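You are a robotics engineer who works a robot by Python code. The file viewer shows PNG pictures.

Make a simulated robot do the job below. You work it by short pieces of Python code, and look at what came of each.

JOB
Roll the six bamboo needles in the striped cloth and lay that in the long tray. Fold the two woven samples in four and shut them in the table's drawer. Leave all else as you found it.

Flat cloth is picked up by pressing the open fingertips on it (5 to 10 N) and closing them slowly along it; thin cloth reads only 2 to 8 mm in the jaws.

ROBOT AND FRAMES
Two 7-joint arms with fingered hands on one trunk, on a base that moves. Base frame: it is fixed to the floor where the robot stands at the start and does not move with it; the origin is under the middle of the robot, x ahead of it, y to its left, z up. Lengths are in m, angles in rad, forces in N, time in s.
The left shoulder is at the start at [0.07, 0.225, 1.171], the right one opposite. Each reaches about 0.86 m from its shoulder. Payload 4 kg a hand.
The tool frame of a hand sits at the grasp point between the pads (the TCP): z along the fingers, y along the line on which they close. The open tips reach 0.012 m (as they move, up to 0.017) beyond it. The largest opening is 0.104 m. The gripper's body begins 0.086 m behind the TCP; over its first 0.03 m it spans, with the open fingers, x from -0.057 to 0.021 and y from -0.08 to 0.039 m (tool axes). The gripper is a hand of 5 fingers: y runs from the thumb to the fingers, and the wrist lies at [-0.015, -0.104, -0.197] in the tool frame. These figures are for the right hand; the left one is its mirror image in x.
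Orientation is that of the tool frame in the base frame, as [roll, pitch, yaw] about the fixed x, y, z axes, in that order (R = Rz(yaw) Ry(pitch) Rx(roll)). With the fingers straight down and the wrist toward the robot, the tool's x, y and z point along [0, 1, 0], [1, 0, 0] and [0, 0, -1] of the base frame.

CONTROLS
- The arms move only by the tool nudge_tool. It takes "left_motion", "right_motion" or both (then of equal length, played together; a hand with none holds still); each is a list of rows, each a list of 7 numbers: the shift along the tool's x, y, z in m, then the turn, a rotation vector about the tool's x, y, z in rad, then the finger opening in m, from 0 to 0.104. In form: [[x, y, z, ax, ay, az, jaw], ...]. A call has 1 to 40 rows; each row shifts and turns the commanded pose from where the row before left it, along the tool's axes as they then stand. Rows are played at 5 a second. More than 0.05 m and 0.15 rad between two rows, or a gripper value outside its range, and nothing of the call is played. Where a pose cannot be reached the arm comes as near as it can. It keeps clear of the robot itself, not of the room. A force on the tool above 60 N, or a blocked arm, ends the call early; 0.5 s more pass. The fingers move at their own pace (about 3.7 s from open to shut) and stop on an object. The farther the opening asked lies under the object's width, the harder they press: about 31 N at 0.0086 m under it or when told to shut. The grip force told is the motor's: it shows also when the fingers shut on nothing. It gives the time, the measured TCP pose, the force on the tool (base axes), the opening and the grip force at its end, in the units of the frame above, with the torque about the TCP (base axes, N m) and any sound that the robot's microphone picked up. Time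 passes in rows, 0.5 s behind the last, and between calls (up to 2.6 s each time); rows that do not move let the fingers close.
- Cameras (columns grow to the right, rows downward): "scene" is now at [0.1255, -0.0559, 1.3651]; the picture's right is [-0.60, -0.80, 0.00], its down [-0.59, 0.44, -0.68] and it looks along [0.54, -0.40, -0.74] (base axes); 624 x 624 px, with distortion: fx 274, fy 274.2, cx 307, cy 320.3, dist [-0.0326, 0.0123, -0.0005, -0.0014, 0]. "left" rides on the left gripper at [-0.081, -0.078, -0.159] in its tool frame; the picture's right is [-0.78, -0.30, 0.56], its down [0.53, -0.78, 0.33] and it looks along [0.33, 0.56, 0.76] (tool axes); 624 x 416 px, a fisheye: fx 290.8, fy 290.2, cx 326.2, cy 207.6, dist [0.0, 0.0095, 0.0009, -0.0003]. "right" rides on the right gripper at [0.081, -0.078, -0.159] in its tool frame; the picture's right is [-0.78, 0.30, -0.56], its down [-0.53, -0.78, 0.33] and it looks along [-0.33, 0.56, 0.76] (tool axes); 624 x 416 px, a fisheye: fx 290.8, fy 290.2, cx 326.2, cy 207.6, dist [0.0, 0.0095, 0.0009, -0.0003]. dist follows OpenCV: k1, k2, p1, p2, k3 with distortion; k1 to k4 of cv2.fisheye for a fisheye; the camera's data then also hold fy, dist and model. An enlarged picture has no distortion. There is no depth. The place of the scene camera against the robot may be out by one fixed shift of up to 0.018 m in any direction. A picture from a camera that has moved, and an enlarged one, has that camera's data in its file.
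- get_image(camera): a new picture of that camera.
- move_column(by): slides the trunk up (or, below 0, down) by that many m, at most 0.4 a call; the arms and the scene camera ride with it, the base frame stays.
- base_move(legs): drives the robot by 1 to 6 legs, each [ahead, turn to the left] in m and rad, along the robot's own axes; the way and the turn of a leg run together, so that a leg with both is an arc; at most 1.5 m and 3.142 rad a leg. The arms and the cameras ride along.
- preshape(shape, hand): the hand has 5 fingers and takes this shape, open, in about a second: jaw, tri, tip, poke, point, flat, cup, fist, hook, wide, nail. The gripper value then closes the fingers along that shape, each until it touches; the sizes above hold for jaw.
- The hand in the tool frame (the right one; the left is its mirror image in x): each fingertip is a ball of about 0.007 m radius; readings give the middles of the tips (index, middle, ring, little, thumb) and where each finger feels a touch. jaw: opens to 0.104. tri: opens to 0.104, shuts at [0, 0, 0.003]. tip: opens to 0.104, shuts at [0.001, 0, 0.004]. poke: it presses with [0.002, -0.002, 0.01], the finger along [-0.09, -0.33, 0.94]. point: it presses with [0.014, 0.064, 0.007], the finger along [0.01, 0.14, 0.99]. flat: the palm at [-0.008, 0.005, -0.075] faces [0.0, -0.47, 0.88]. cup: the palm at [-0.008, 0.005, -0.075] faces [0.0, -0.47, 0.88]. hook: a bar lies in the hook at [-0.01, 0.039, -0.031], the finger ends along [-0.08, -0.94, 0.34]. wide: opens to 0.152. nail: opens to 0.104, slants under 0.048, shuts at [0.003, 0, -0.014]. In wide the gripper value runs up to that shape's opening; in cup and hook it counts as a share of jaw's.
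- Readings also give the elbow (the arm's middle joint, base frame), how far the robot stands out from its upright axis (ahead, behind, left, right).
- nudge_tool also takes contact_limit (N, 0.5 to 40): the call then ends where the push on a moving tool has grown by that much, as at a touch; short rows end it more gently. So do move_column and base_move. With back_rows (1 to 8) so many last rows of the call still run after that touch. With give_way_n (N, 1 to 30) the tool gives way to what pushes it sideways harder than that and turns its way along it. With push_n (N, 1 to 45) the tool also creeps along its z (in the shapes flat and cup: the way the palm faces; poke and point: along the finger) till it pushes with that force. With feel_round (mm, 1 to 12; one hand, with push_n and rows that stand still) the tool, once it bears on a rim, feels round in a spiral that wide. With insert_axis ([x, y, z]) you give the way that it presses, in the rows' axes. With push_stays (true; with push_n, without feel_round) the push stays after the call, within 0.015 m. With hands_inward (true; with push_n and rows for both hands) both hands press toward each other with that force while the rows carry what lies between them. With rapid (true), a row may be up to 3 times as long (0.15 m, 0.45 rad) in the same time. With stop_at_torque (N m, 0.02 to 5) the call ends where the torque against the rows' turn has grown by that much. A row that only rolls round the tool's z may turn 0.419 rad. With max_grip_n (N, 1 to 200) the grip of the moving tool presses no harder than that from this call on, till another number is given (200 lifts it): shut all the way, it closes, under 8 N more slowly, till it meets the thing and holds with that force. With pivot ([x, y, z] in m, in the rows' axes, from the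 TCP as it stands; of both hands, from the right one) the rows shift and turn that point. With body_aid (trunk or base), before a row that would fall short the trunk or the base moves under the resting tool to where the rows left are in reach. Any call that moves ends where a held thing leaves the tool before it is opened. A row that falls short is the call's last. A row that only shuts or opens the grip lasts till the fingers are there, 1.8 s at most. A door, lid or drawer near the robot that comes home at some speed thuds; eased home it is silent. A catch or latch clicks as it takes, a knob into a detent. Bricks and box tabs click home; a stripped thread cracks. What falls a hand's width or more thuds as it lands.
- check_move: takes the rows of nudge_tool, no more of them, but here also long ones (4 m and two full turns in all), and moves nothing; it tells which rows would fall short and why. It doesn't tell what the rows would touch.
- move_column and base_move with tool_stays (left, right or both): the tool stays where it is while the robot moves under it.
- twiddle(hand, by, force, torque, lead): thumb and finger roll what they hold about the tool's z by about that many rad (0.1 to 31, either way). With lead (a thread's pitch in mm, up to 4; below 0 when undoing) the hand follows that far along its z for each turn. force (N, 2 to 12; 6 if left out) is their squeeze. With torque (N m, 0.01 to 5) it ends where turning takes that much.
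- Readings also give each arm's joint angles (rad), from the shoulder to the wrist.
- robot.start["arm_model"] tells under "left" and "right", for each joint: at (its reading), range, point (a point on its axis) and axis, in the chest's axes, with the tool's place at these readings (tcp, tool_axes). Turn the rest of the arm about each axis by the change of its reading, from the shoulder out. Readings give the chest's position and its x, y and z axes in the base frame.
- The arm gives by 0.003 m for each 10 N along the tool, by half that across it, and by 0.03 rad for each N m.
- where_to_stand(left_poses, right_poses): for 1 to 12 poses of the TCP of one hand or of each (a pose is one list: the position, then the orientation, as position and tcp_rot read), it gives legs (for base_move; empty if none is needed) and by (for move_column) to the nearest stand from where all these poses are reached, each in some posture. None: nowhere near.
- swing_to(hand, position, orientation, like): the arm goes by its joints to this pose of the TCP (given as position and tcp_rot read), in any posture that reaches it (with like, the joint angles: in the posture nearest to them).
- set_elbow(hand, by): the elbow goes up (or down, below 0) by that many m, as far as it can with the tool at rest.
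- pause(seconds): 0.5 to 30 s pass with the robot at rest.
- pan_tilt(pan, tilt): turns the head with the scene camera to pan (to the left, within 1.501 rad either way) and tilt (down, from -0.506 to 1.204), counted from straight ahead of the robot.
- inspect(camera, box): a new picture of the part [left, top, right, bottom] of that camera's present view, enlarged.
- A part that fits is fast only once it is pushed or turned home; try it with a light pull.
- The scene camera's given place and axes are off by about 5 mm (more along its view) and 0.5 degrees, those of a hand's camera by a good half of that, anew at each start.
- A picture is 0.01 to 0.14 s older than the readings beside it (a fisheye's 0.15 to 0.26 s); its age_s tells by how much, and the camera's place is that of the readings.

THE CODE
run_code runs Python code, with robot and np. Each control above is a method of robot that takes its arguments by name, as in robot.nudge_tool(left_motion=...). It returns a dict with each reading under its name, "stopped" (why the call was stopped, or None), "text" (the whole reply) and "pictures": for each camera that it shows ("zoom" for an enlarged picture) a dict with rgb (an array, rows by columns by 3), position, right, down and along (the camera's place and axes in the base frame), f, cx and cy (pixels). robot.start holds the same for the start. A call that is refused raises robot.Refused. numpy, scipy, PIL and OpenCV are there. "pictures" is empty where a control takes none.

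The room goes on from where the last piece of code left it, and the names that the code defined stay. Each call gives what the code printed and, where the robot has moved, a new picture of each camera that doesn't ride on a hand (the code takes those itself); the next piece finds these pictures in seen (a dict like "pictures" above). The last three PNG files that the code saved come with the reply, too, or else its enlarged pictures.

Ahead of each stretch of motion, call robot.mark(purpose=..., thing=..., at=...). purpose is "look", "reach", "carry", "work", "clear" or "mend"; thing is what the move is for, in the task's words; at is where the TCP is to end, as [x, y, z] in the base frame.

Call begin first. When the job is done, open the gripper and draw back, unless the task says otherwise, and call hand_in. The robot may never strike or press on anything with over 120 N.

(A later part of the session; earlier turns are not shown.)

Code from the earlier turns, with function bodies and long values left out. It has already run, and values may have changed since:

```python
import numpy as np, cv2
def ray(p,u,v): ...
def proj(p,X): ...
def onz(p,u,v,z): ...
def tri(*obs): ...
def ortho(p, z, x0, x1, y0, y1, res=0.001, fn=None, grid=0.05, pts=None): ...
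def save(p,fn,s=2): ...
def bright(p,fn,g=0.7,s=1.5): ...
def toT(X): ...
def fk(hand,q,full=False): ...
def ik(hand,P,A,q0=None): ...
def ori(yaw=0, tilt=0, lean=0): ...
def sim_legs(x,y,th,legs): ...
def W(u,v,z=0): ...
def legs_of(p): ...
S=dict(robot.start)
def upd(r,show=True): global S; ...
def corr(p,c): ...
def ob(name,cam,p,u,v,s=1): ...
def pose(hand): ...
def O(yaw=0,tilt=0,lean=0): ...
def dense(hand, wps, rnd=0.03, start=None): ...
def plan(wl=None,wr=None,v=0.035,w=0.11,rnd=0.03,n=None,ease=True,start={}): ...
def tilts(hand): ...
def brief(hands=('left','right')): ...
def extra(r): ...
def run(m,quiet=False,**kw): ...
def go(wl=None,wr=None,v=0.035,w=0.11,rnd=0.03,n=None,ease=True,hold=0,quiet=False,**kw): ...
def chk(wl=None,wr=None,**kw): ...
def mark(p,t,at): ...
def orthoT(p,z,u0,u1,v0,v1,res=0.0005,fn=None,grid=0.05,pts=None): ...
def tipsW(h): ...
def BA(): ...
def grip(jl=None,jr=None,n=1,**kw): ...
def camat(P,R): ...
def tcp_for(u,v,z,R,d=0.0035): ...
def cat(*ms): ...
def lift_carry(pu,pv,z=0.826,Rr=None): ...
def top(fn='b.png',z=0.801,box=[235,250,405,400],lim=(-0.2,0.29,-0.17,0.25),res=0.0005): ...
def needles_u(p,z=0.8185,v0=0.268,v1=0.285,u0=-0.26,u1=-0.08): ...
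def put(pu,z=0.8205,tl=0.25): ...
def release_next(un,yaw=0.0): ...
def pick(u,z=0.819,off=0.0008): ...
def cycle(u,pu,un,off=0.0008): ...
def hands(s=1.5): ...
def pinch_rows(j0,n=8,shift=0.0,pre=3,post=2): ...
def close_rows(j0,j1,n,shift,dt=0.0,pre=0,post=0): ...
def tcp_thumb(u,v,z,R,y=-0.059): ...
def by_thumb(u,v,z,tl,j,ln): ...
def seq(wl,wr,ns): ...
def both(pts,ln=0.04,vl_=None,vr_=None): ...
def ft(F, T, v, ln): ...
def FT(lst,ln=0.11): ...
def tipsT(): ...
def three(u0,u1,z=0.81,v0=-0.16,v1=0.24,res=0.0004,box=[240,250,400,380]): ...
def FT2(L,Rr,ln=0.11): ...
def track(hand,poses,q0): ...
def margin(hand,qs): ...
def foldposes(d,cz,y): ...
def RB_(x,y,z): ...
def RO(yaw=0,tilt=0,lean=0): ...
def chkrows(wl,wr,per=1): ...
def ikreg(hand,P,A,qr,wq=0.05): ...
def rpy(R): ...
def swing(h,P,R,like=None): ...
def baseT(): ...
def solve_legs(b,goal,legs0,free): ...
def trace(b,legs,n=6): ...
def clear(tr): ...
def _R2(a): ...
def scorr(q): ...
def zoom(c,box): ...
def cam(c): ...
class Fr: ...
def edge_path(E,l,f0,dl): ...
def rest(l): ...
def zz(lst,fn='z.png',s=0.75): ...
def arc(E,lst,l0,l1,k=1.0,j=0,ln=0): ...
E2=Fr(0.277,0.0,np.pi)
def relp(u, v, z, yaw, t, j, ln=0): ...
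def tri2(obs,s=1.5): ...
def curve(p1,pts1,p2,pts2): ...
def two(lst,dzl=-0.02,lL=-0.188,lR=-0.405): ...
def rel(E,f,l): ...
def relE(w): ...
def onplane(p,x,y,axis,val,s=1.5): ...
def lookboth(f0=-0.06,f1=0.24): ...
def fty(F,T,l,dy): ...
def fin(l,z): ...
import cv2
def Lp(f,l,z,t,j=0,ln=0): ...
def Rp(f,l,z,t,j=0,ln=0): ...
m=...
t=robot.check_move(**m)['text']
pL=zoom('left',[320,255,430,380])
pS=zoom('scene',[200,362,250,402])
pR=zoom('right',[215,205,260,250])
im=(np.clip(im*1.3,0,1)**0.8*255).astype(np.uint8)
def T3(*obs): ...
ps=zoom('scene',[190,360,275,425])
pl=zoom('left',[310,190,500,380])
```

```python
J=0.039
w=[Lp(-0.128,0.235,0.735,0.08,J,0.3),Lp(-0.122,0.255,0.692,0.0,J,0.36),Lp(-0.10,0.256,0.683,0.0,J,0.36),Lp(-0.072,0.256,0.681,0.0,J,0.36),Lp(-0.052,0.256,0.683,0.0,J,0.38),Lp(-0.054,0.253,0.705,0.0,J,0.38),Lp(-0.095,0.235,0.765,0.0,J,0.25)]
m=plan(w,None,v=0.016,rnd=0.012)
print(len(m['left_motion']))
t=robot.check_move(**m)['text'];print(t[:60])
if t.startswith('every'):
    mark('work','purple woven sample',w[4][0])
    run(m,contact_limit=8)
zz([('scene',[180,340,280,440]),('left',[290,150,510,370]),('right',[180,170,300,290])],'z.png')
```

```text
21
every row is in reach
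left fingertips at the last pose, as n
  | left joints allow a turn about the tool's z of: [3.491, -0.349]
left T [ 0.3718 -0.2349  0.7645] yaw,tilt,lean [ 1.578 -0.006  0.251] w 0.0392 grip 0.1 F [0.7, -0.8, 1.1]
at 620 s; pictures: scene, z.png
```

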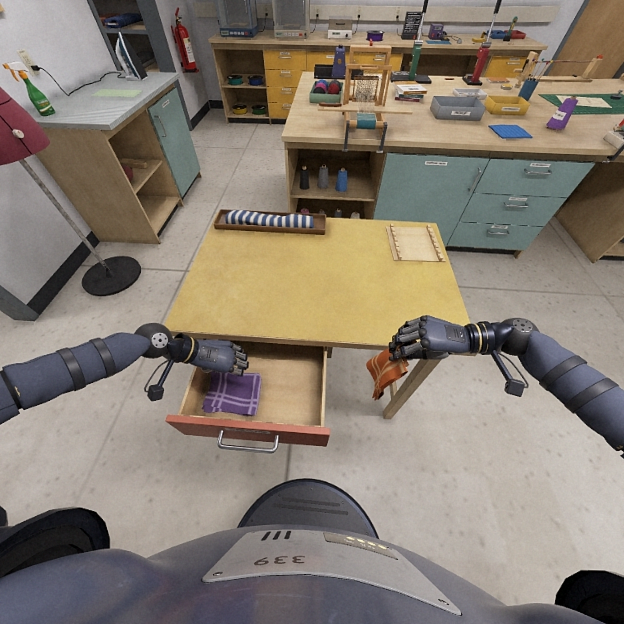

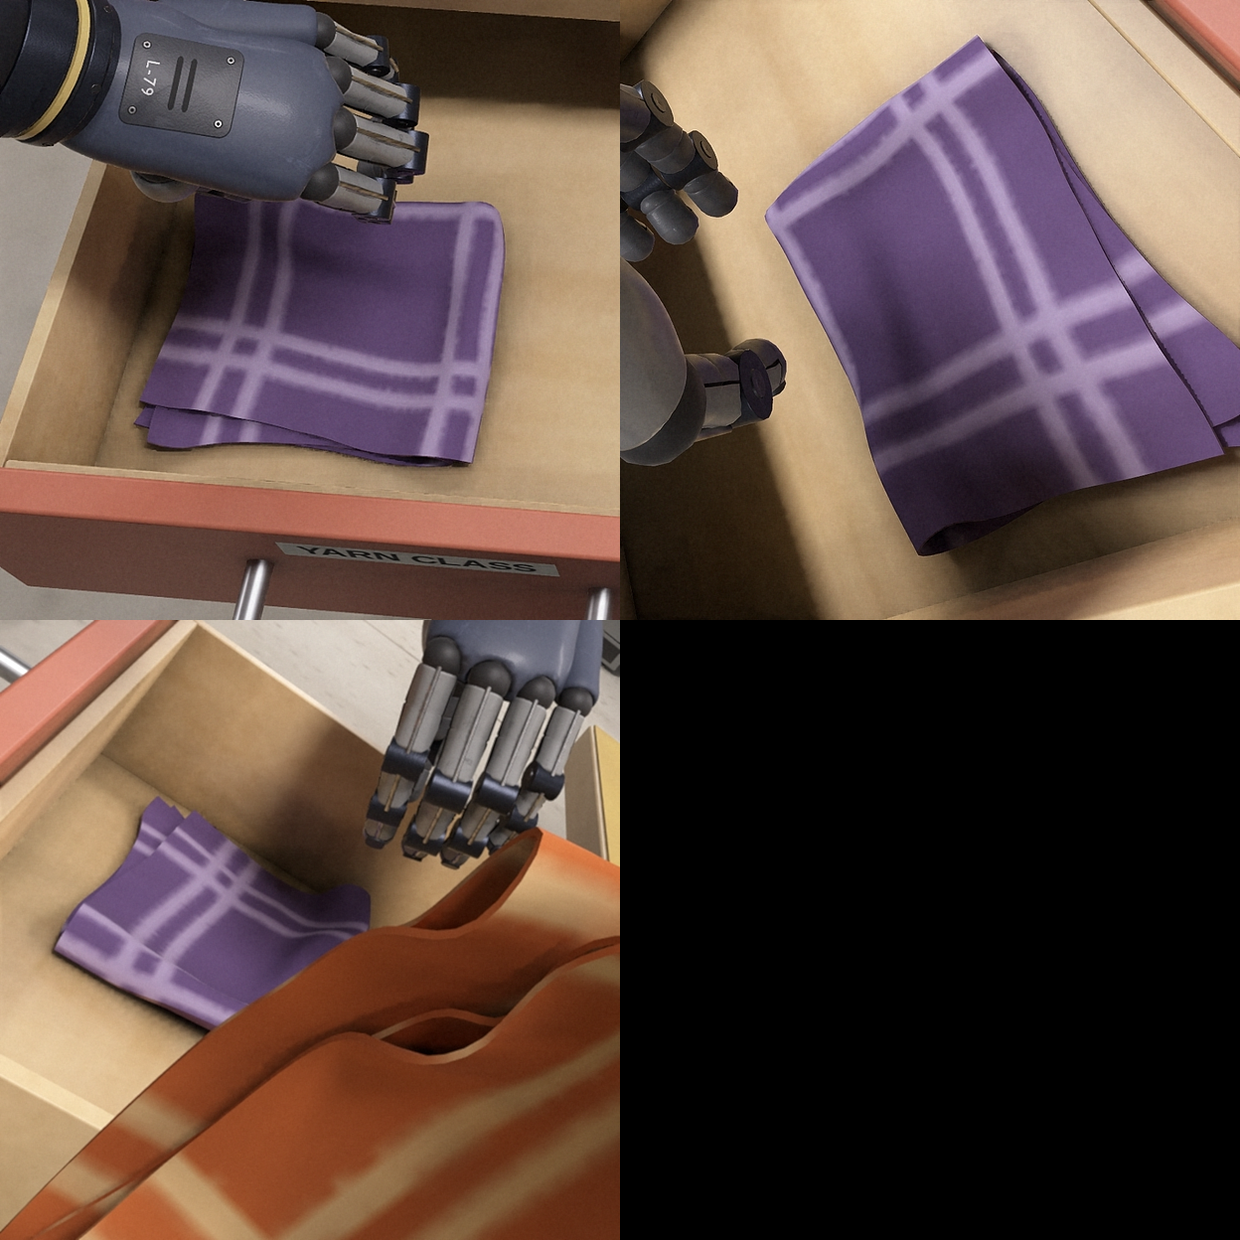

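```python
wl=[Lp(-0.13,0.245,0.82,-0.1,J,0.15),E2.pose(-0.22,0.25,0.845,-0.55,0.035,0.05,-0.8),E2.pose(-0.305,0.22,0.80,-1.0,0.035,0,0)]
wr=[Rp(-0.11,-0.095,0.89,-0.05),Rp(-0.115,-0.068,0.818,0.3)]
m=plan(wl,wr,v=0.025,rnd=0.03)
print(len(m['left_motion']))
t=robot.check_move(**m)['text'];print(t[:60])
if t.startswith('every'):
    mark('carry','orange woven sample',wr[-1][0])
    run(m)
zz([('scene',[180,310,380,450]),('right',[164,200,384,416]),('scene',[310,340,390,420])],'z.png')
```

```text
Traceback (most recent call last):
  File "code188", line 3, in <module>
    m=plan(wl,wr,v=0.025,rnd=0.03)
  File "code11", line 25, in plan
    if len(D)==2 and len(wl)!=len(wr): raise ValueError('same count of waypoints')
                                       ^^^^^^^^^^^^^^^^^^^^^^^^^^^^^^^^^^^^^^^^^^^
ValueError: same count of waypoints
at 620 s; pictures: none, as the robot has not moved
```

```python
wr=[Rp(-0.105,-0.13,0.91,-0.38,0,-0.03),Rp(-0.112,-0.085,0.875,0.02),Rp(-0.115,-0.068,0.818,0.3)]
m=plan(wl,wr,v=0.025,rnd=0.03)
print(len(m['left_motion']), m['right_motion'][0], m['right_motion'][-1])
t=robot.check_move(**m)['text'];print(t[:60])
if t.startswith('every'):
    mark('carry','orange woven sample',wr[-1][0])
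    run(m)
zz([('scene',[180,310,380,450]),('right',[164,200,384,416]),('scene',[310,340,390,420])],'z.png')
```

```text
21 [0.0006310945278968335, 0.0033483015752268784, 0.0034571970019711715, 0.03777544854793133, 0.0016184330619686729, 0.0007744134992485758, 0.0] [0.0001256047774161811, 0.0013608705927329423, 0.002085658721866326, 0.011723112558843556, 0.0, 2.9056784610394884e-17, 0.0]
every row is in reach
left fingertips at the last pose, as n
  | left joints allow a turn about the tool's z of: [4.712, 0.0]
  | right joints allow a turn about the tool's z of: [2.443, -2.793]
left T [ 0.5824 -0.2197  0.801 ] yaw,tilt,lean [ 3.136 -0.994  0.007] w 0.036 grip 0.1 F [0.0, -0.5, 0.7]
right T [0.392  0.0686 0.8183] yaw,tilt,lean [-1.569  0.299 -0.005] w 0.0032 grip 22.3 F [0.5, 0.0, -0.7]
at 627 s; pictures: scene, z.png
```

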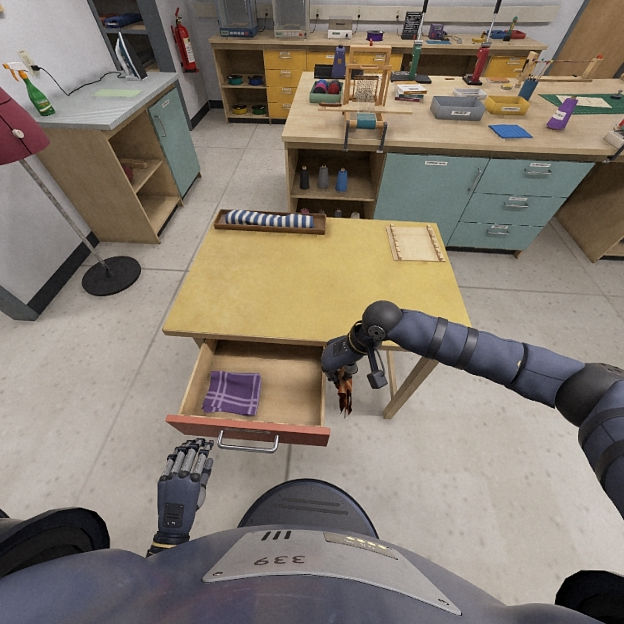

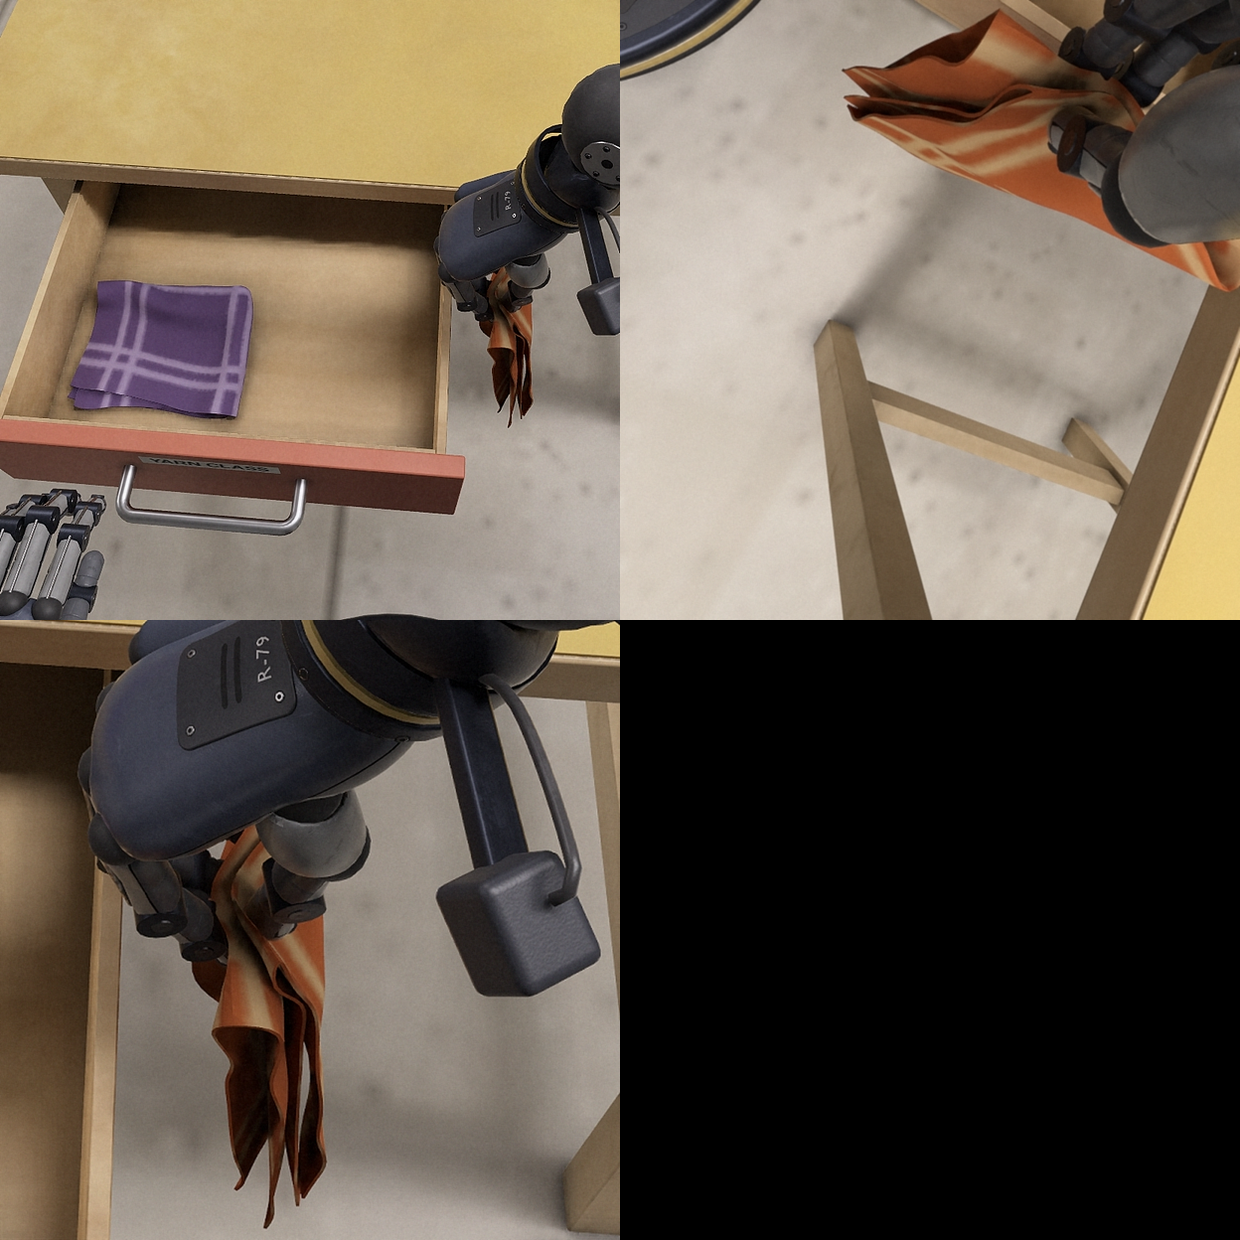

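```python
w=[Rp(-0.116,-0.033,0.794,0.42),Rp(-0.117,0.002,0.785,0.5),Rp(-0.118,0.037,0.762,0.52),Rp(-0.118,0.057,0.733,0.52),Rp(-0.118,0.079,0.702,0.52),Rp(-0.118,0.103,0.689,0.5),Rp(-0.118,0.13,0.686,0.5)]
m=plan(None,w,v=0.016,rnd=0.02)
t=robot.check_move(**m)['text'];print(t[:60])
if t.startswith('every'):
    mark('carry','orange woven sample',w[-1][0])
    run(m,contact_limit=8)
zz([('scene',[235,345,335,445]),('right',[134,190,364,416]),('left',[0,0,624,416])],'z.png')
```

```text
right hand would fall short: row 17, 18 (row 17: the arm wou
at 630 s; pictures: scene, z.png
```

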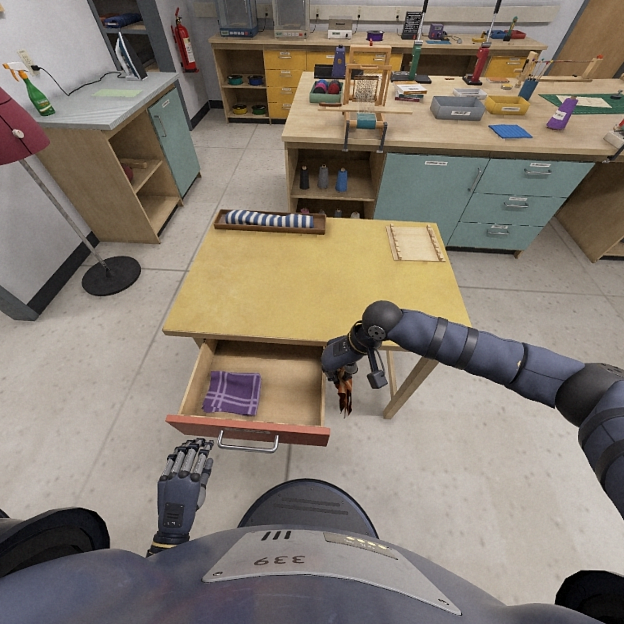

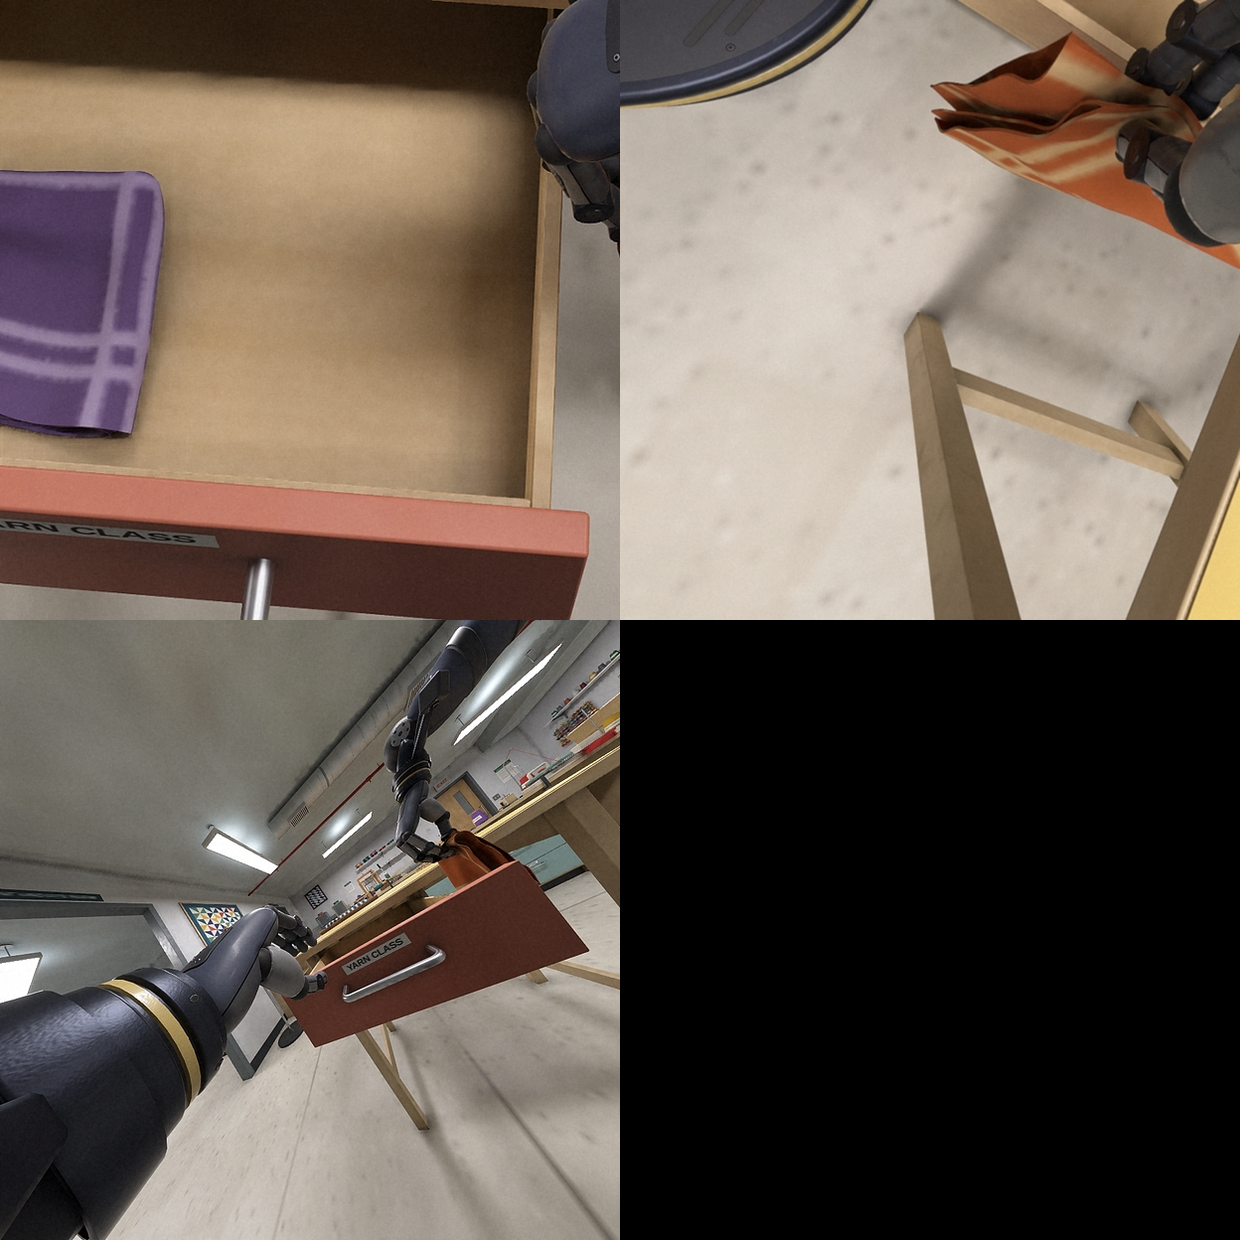

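```python
print(t[:600])
def pathR(T,ln,ext=True):
    w=[Rp(-0.116,-0.033,0.794,0.42),Rp(-0.117,0.002,0.785,0.48),Rp(-0.118,0.037,0.762,0.48,0,ln*0.3),Rp(-0.118,0.057,0.733,(0.48+T)/2,0,ln*0.6),Rp(-0.118,0.079,0.702,T+0.03,0,ln),Rp(-0.118,0.103,0.689,T,0,ln),Rp(-0.118,0.13,0.686,T,0,ln)]
    if ext: w+=[Rp(-0.118,0.144,0.692,T,0.035,ln),Rp(-0.118,0.155,0.725,T-0.05,0.035,ln)]
    return w
for T,ln in [(0.42,0),(0.35,0),(0.28,0),(0.45,-0.12),(0.45,0.12)]:
    m=plan(None,pathR(T,ln),v=0.016,rnd=0.02)
    print(T,ln,robot.check_move(**m)['text'][:160].split('\n')[0])
```

```text
right hand would fall short: row 17, 18 (row 17: the arm would meet the robot's body; short by 0.011 m and 0.0 rad; the last pose is in reach with the trunk moved by -0.1 m; with body_aid the robot looks for a place from which the rows are in reach)
right fingertips at the last pose, as now bent (base frame): [[1.105, -0.571, 0.677], [1.085, -0.567, 0.678], [1.07, -0.561, 0.683], [1.053, -0.565, 0.694], [1.099, -0.562, 0.687]]
0.42 0 right hand would fall short: row 18 (row 18: the arm would meet the robot's body; short by 0.009 m and 0.0 rad; another posture of the arm reaches the last pose
0.35 0 every row is in reach
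0.28 0 every row is in reach
0.45 -0.12 right hand would fall short: row 19 (row 19: the arm would meet the robot's body; short by 0.009 m and 0.0 rad; another posture of the arm reaches the last pose
0.45 0.12 right hand would fall short: row 16, 17, 18 (row 16: the arm would meet the robot's body; short by 0.007 m and 0.0 rad; the last pose is in reach with the trunk
at 630 s; pictures: scene
```

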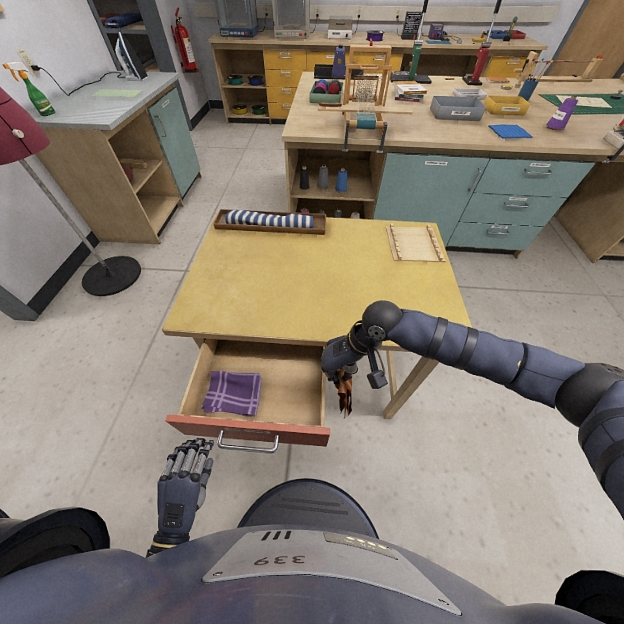

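```python
w=pathR(0.35,0,False)
m=plan(None,w,v=0.016,rnd=0.02)
t=robot.check_move(**m)['text'];print(t[:60])
if t.startswith('every'):
    mark('carry','orange woven sample',w[-1][0])
    run(m,contact_limit=8)
zz([('scene',[235,345,335,445]),('right',[134,190,364,416])],'z.png')
```

```text
every row is in reach
right fingertips at the last pose, as 
  | right joints allow a turn about the tool's z of: [0.873, 0.0]
right T [ 0.3954 -0.1308  0.6863] yaw,tilt,lean [-1.571  0.353  0.002] w 0.0032 grip 21.6 F [0.3, 0.3, -0.6]
at 640 s; pictures: scene, z.png
```

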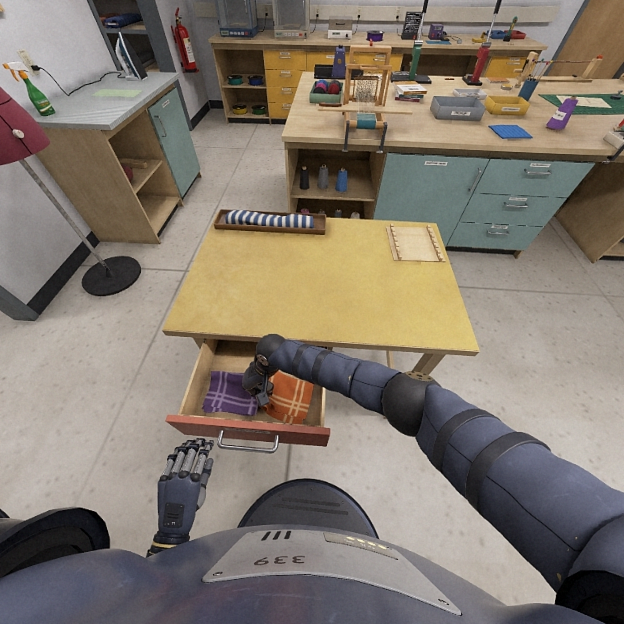

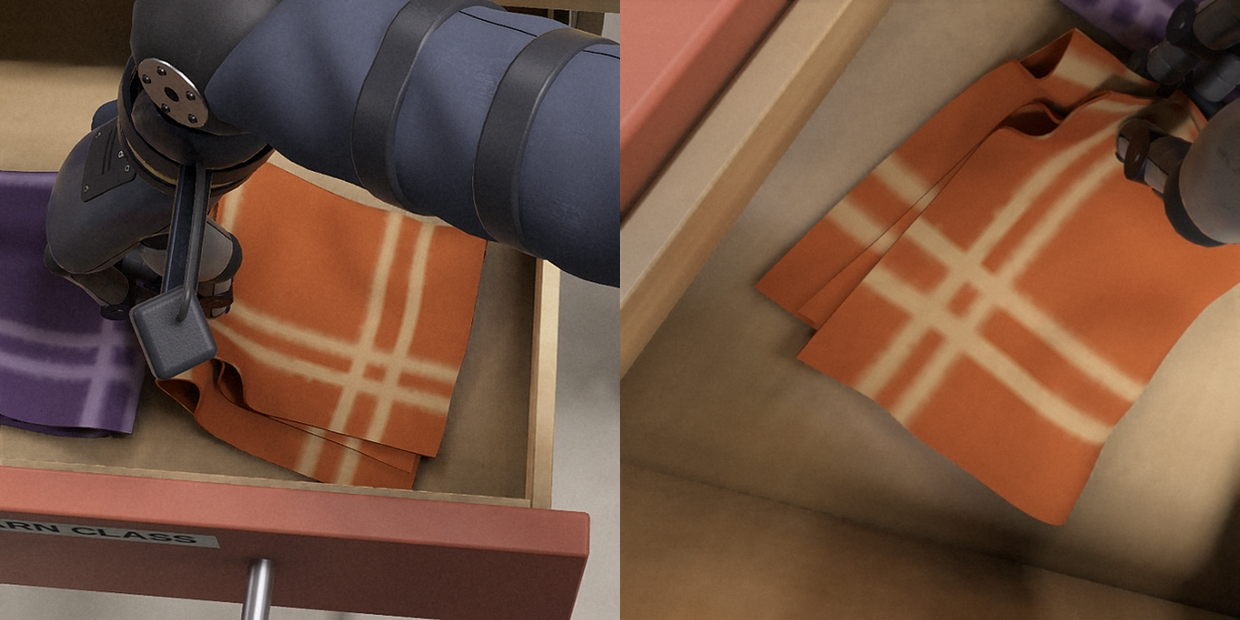

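```python
mark('clear','orange woven sample',Rp(-0.125,0.12,0.80,0.0)[0])
m=seq(None,[Rp(-0.118,0.132,0.690,0.35,0.036),Rp(-0.118,0.138,0.696,0.34,0.036),Rp(-0.118,0.146,0.73,0.26,0.036),Rp(-0.122,0.125,0.80,0.0,0.036)],[7,3,4,4])
t=robot.check_move(**m)['text'];print(t[:160])
if t.startswith('every'): run(m)
zz([('scene',[235,345,335,445]),('right',[134,170,364,400])],'z.png')
```

```text
every row is in reach
right fingertips at the last pose, as now bent (base frame): [[1.109, -0.57, 0.795], [1.089, -0.565, 0.796], [1.074, -0.556, 0.799], [1.05
  | right joints allow a turn about the tool's z of: [1.571, -1.222]
right T [ 0.3988 -0.1242  0.8004] yaw,tilt,lean [-1.571 -0.004  0.002] w 0.0339 grip 0.2 F [0.6, 0.1, -1.2]
at 645 s; pictures: scene, z.png
```

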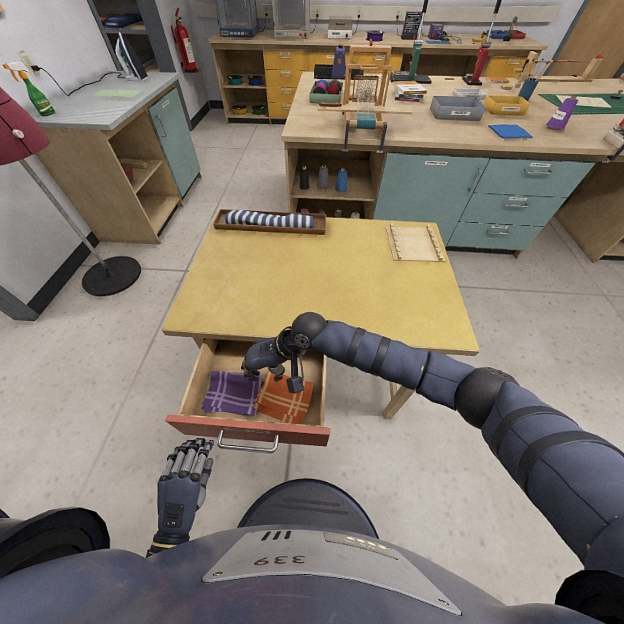

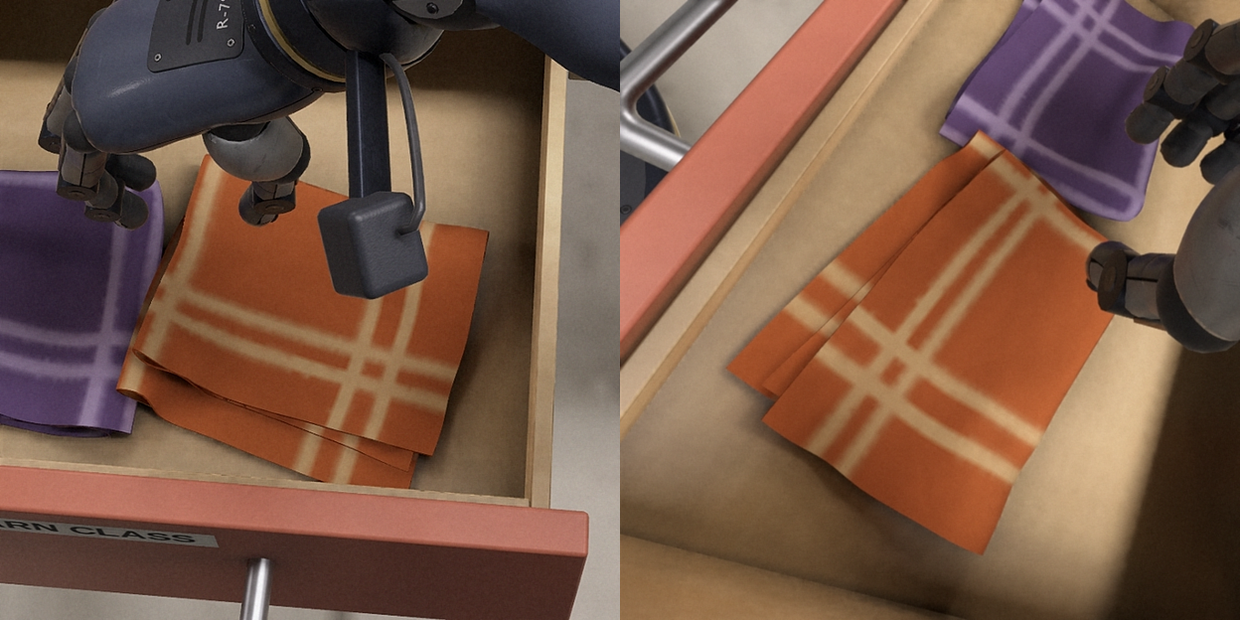

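```python
pr=zoom('right',[150,130,390,390])
E2.ortho(pr,0.667,-0.22,-0.01,-0.02,0.34,0.0003,'a.png')
ps=zoom('scene',[190,350,330,430])
E2.ortho(ps,0.667,-0.22,-0.01,-0.02,0.34,0.0003,'b.png')
```

```text
at 645 s; pictures: a.png, b.png
```

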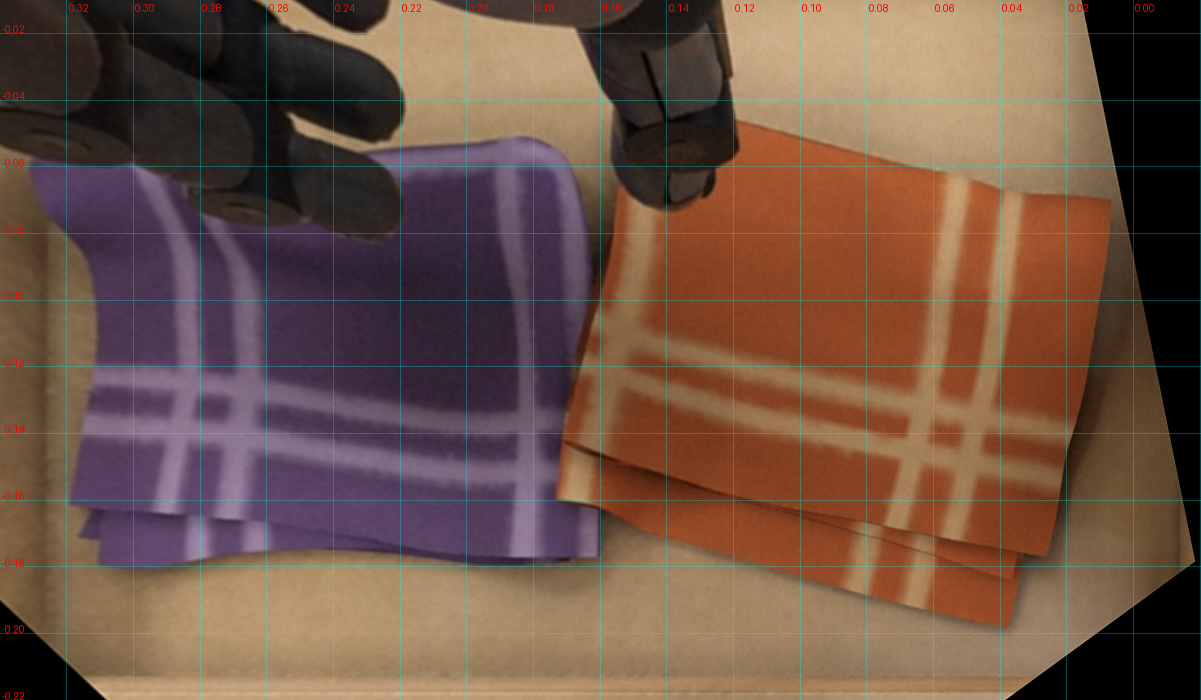

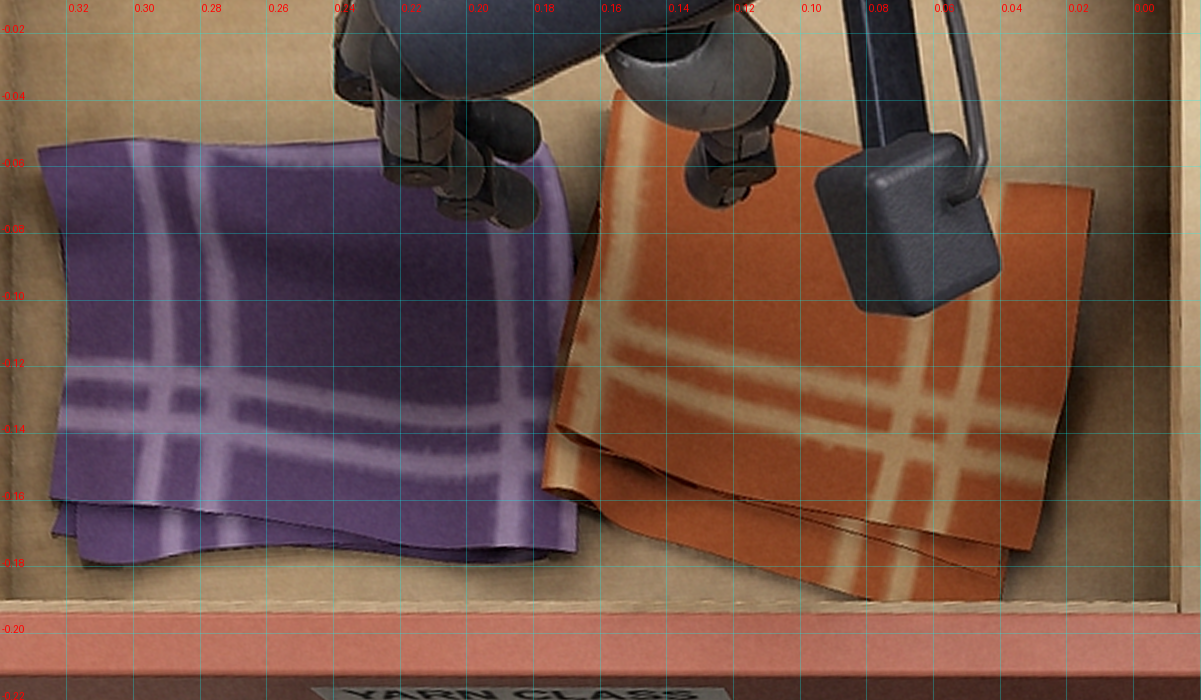

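```python
def proj(p,X):
    d=np.array(X)-np.array(p['position']); z=d@np.array(p['along'])
    return (p['cx']+p['f']*(d@np.array(p['right']))/z, p['cy']+p['f']*(d@np.array(p['down']))/z)
ims=[]
for c,box in [('scene',[205,415,295,465]),('left',[330,185,470,305])]:
    p=zoom(c,box); im=p['rgb'].copy()
    for f_,col in [(-0.26,(0,255,0)),(-0.27,(255,0,0)),(-0.28,(0,0,255))]:
        for l_ in np.linspace(0.11,0.215,6):
            u,v=proj(p,E2.P(f_,l_,0.719)); cv2.circle(im,(int(u),int(v)),3,col,-1)
    ims.append(im)
cv2.imwrite('a.png',np.hstack(ims)[:,:,::-1])
print(S['left_shape'])
```

```text
jaw
at 645 s; pictures: a.png
```

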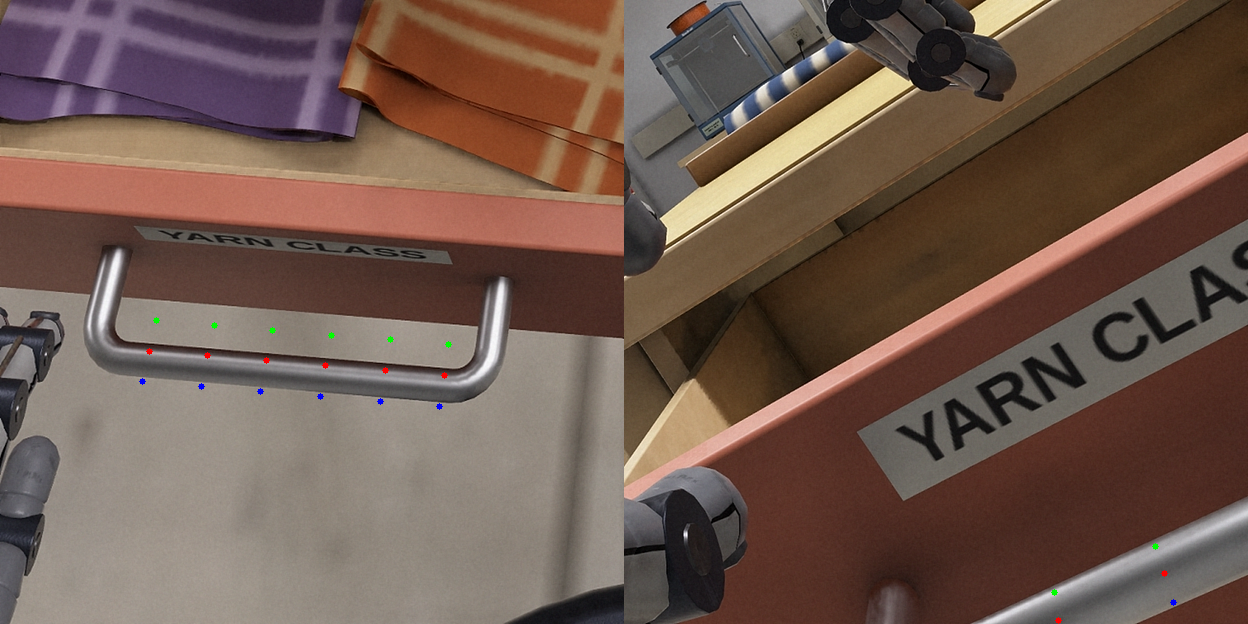

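```python
wl=[E2.pose(-0.308,0.185,0.755,-1.12,0.035),E2.pose(-0.296,0.16,0.729,-1.2,0.035),E2.pose(-0.2625,0.156,0.7157,-1.2,0.035)]
wr=[Rp(-0.135,0.06,0.865,-0.2,0.036),E2.pose(-0.19,-0.09,0.91,-0.55,0.036,0,1.0),E2.pose(-0.25,-0.22,0.91,-0.85,0.036,0,0.4)]
m=plan(wl,wr,v=0.025,rnd=0.015)
print(len(m['left_motion']))
t=robot.check_move(**m)['text'];print(t[:160])
if t.startswith('every'):
    mark('reach',"table's drawer",wl[-1][0])
    run(m)
    E2.tips(['left'])
zz([('scene',[190,350,340,470]),('left',[240,150,440,330])],'z.png')
```

```text
19
left hand would fall short: row 4, 5, 6, 7, 8, 9, 10, 11, 12, 13, 14, 15, 16, 17, 18 (row 4: the arm would meet the robot's body; short by 0.012 m and 0.035 rad
at 645 s; pictures: scene, z.png
```

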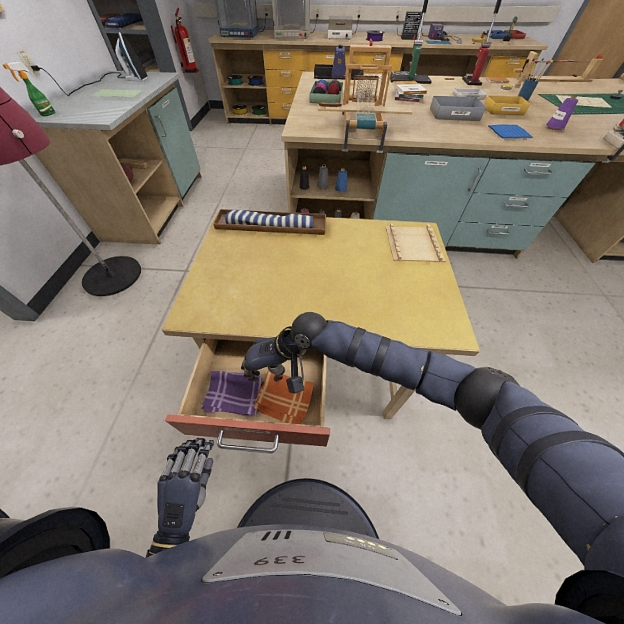

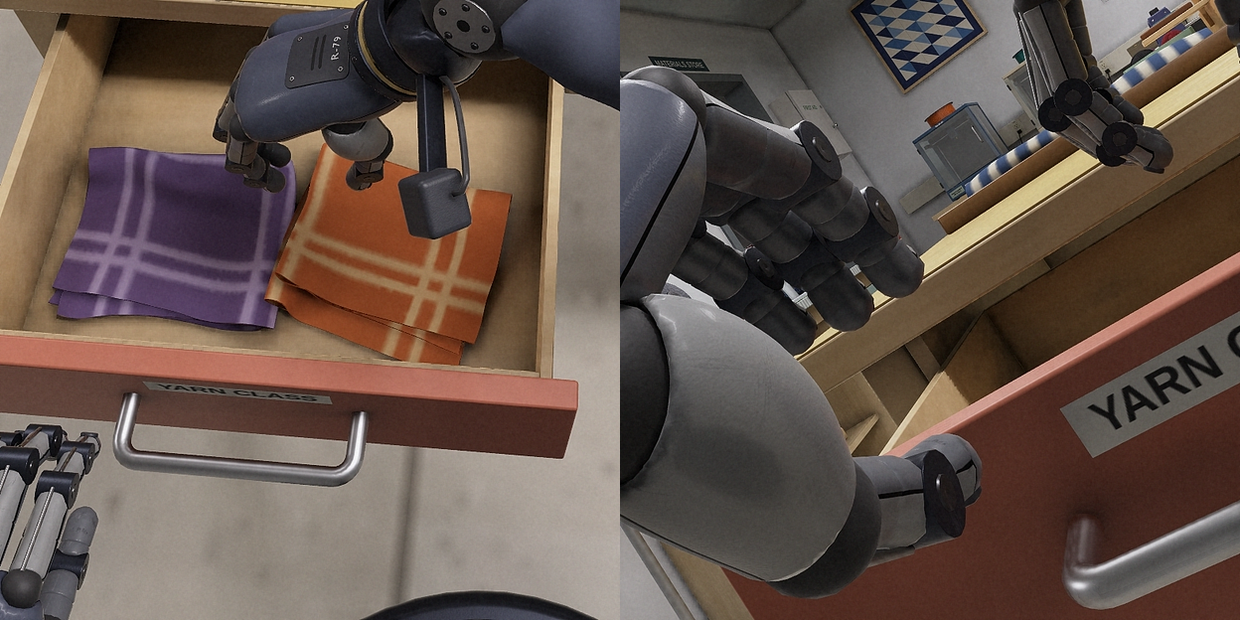

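```python
print(t[:500]); print(S['left_joint angles'],E2.to(S['left_elbow']),S['chest position'],S['stands out'])
for T,dy,l0 in [(-1.2,-0.15,0.165),(-1.2,-0.3,0.165),(-1.05,0,0.17),(-1.05,-0.15,0.17),(-1.2,0,0.18),(-0.95,0,0.17)]:
    z_=E2.pose(-0.2625,l0,0.7157,T,0.035,0,dy)
    back=z_[0]-0.035*z_[1][:,2]
    wl=[(back*0.6+0.4*pose('left')[0],E2.pose(0,0,0,(T*2-1.0)/3,0,0,dy*0.8)[1],0.035),(back,z_[1],0.035),z_,E2.pose(-0.0166,l0,0.7157,T,0.035,0,dy)]
    m=plan(wl,None,v=0.025,rnd=0.005)
    print(T,dy,l0,len(m['left_motion']),robot.check_move(**m)['text'][:160].split('\n')[0])
```

```text
left hand would fall short: row 4, 5, 6, 7, 8, 9, 10, 11, 12, 13, 14, 15, 16, 17, 18 (row 4: the arm would meet the robot's body; short by 0.012 m and 0.035 rad; another posture of the arm reaches the last pose; with body_aid the robot looks for a place from which the rows are in reach)
left fingertips at the last pose, as now bent (base frame): [[1.222, -0.606, 0.738], [1.22, -0.623, 0.737], [1.22, -0.64, 0.74], [1.227, -0.657, 0.747], [1.24, -0.615, 0.691]]
right fingertips at the last pose, a
[-0.979, -0.147, 0.188, 1.792, 2.861, -0.869, -2.873] [-0.7293  0.1757  1.05  ] [1.5387, -0.5028, 1.2481] [0.48, 0.27, 0.31, 0.32]
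-1.2 -0.15 0.165 17 every row is in reach
-1.2 -0.3 0.165 18 every row is in reach
-1.05 0 0.17 17 left hand would fall short: row 3, 4, 5, 6, 8, 9, 10, 11, 12, 13, 14, 15, 16, 17 (row 3: the arm would meet the robot's body; short by 0.009 m and 0.0 rad; anot
-1.05 -0.15 0.17 17 every row is in reach
-1.2 0 0.18 17 left hand would fall short: row 3, 4, 5, 6, 7, 8, 9, 10, 11, 12, 13, 14, 15, 16, 17 (row 3: the arm would meet the robot's body; short by 0.017 m and 0.052 rad;
-0.95 0 0.17 17 left hand would fall short: row 4, 5, 6, 8, 9, 10, 11, 12, 13, 14, 15, 16, 17 (row 4: the arm would meet the robot's body; short by 0.022 m and 0.017 rad; anoth
at 645 s; pictures: scene
```

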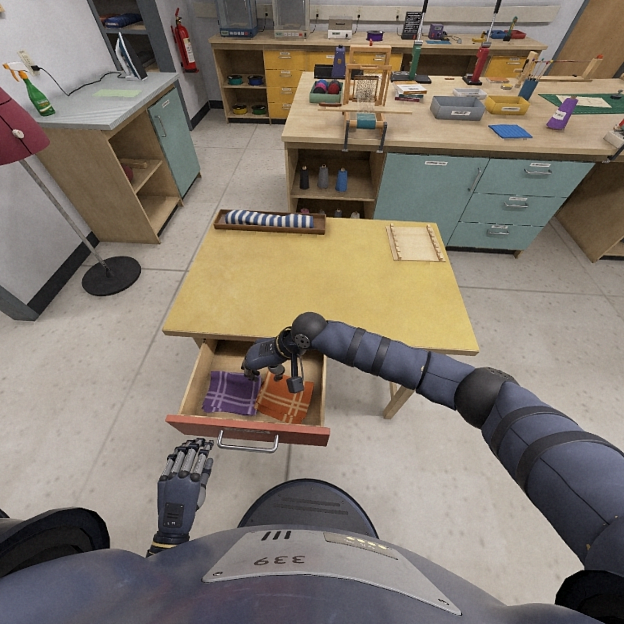

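```python
T,dy,l0=-1.2,-0.15,0.163
z_=E2.pose(-0.2625,l0,0.7157,T,0.035,0,dy)
back=z_[0]-0.035*z_[1][:,2]
wl=[(back*0.6+0.4*pose('left')[0],E2.pose(0,0,0,(T*2-1.0)/3,0,0,dy*0.8)[1],0.035),(back,z_[1],0.035),z_]
wr=[Rp(-0.135,0.06,0.865,-0.2,0.036),E2.pose(-0.18,-0.10,0.91,-0.55,0.036,0,1.1),E2.pose(-0.22,-0.23,0.91,-0.8,0.036,0,0.6)]
m=plan(wl,wr,v=0.025,rnd=0.012)
t=robot.check_move(**m)['text'];print(t[:160])
if t.startswith('every'):
    mark('reach',"table's drawer",wl[-1][0])
    run(m)
    E2.tips(['left'])
zz([('scene',[190,350,340,470]),('left',[240,150,440,330])],'z.png')
```

```text
every row is in reach
left fingertips at the last pose, as now bent (base frame): [[1.223, -0.611, 0.738], [1.217, -0.627, 0.737], [1.215, -0.644, 0.74], [1.22,
  | left joints allow a turn about the tool's z of: [0.175, 0.0]
  | right joints allow a turn about the tool's z of: [1.222, -2.967]
left T [ 0.5393 -0.1634  0.7162] yaw,tilt,lean [ 2.997 -1.196 -0.001] w 0.036 grip 0.0 F [-1.1, -0.6, -0.3]
right T [0.4972 0.23   0.9102] yaw,tilt,lean [-2.537 -0.805 -0.002] w 0.0339 grip 0.1 F [-0.7, -0.1, -0.5]
left [[-0.2514, 0.1551, 0.7384], [-0.2482, 0.1715, 0.7366], [-0.2486, 0.1903, 0.739], [-0.2683, 0.1642, 0.6906]]
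at 649 s; pictures: scene, z.png
```

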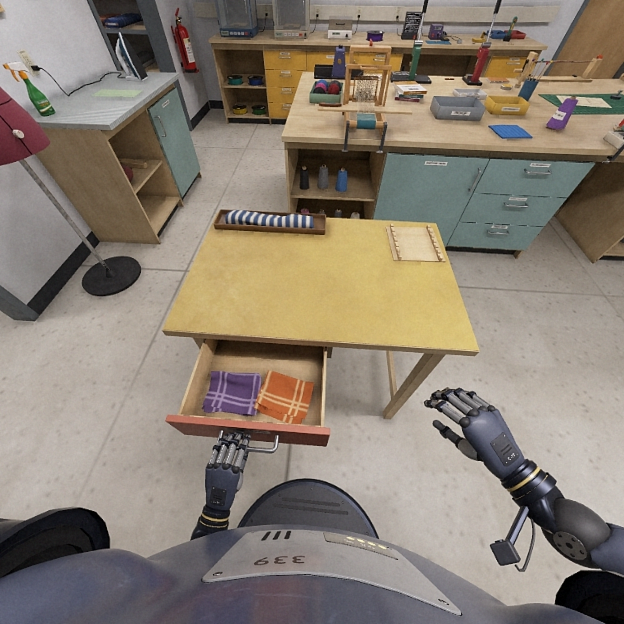

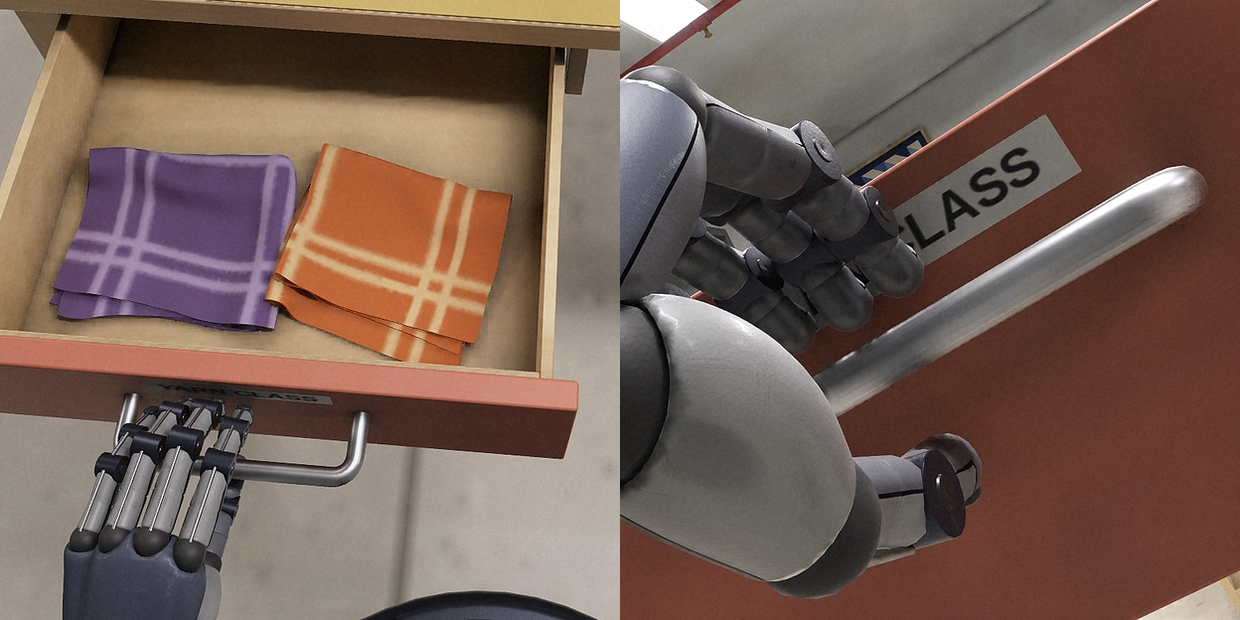

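```python
mark('work',"table's drawer",E2.pose(-0.0166,l0,0.7157,T,0,0,dy)[0])
m=seq([E2.pose(-0.2625,l0,0.7157,T,0.0,0,dy)],None,[4])
run(m,max_grip_n=20)
E2.tips(['left'])
if 0.003<S['left_width']<0.02 and abs(S['left_ft_force'][2])<10:
    m=plan([E2.pose(-0.05,l0,0.7157,T,0,0,dy)],None,v=0.014)
    t=robot.check_move(**m)['text'];print(len(m['left_motion']),t[:60])
    if t.startswith('every'): run(m)
zz([('scene',[190,310,340,430]),('right',[100,100,400,400])],'z.png')
```

```text
| left joints allow a turn about the tool's z of: [0.175, 0.0]
left T [ 0.5392 -0.1631  0.7161] yaw,tilt,lean [ 2.988 -1.205  0.001] w 0.0119 grip 0.1 F [0.0, -1.2, 0.5]
left [[-0.2563, 0.1558, 0.7243], [-0.2527, 0.1721, 0.7262], [-0.2543, 0.1907, 0.7232], [-0.2646, 0.1637, 0.7022]]
18 every row is in reach
left fingertips at the last pose, as n
  | left_touch: [-, -, [0.0315, -0.0032, 0.007], -, [-0.001, -0.0084, -0.0218]]
  | left joints allow a turn about the tool's z of: [0.698, -0.175]
left T [ 0.3293 -0.1638  0.7129] yaw,tilt,lean [ 2.99  -1.203  0.001] w 0.001 grip 20.4 F [3.1, -1.0, -0.9]
at 655 s; pictures: scene, z.png
```

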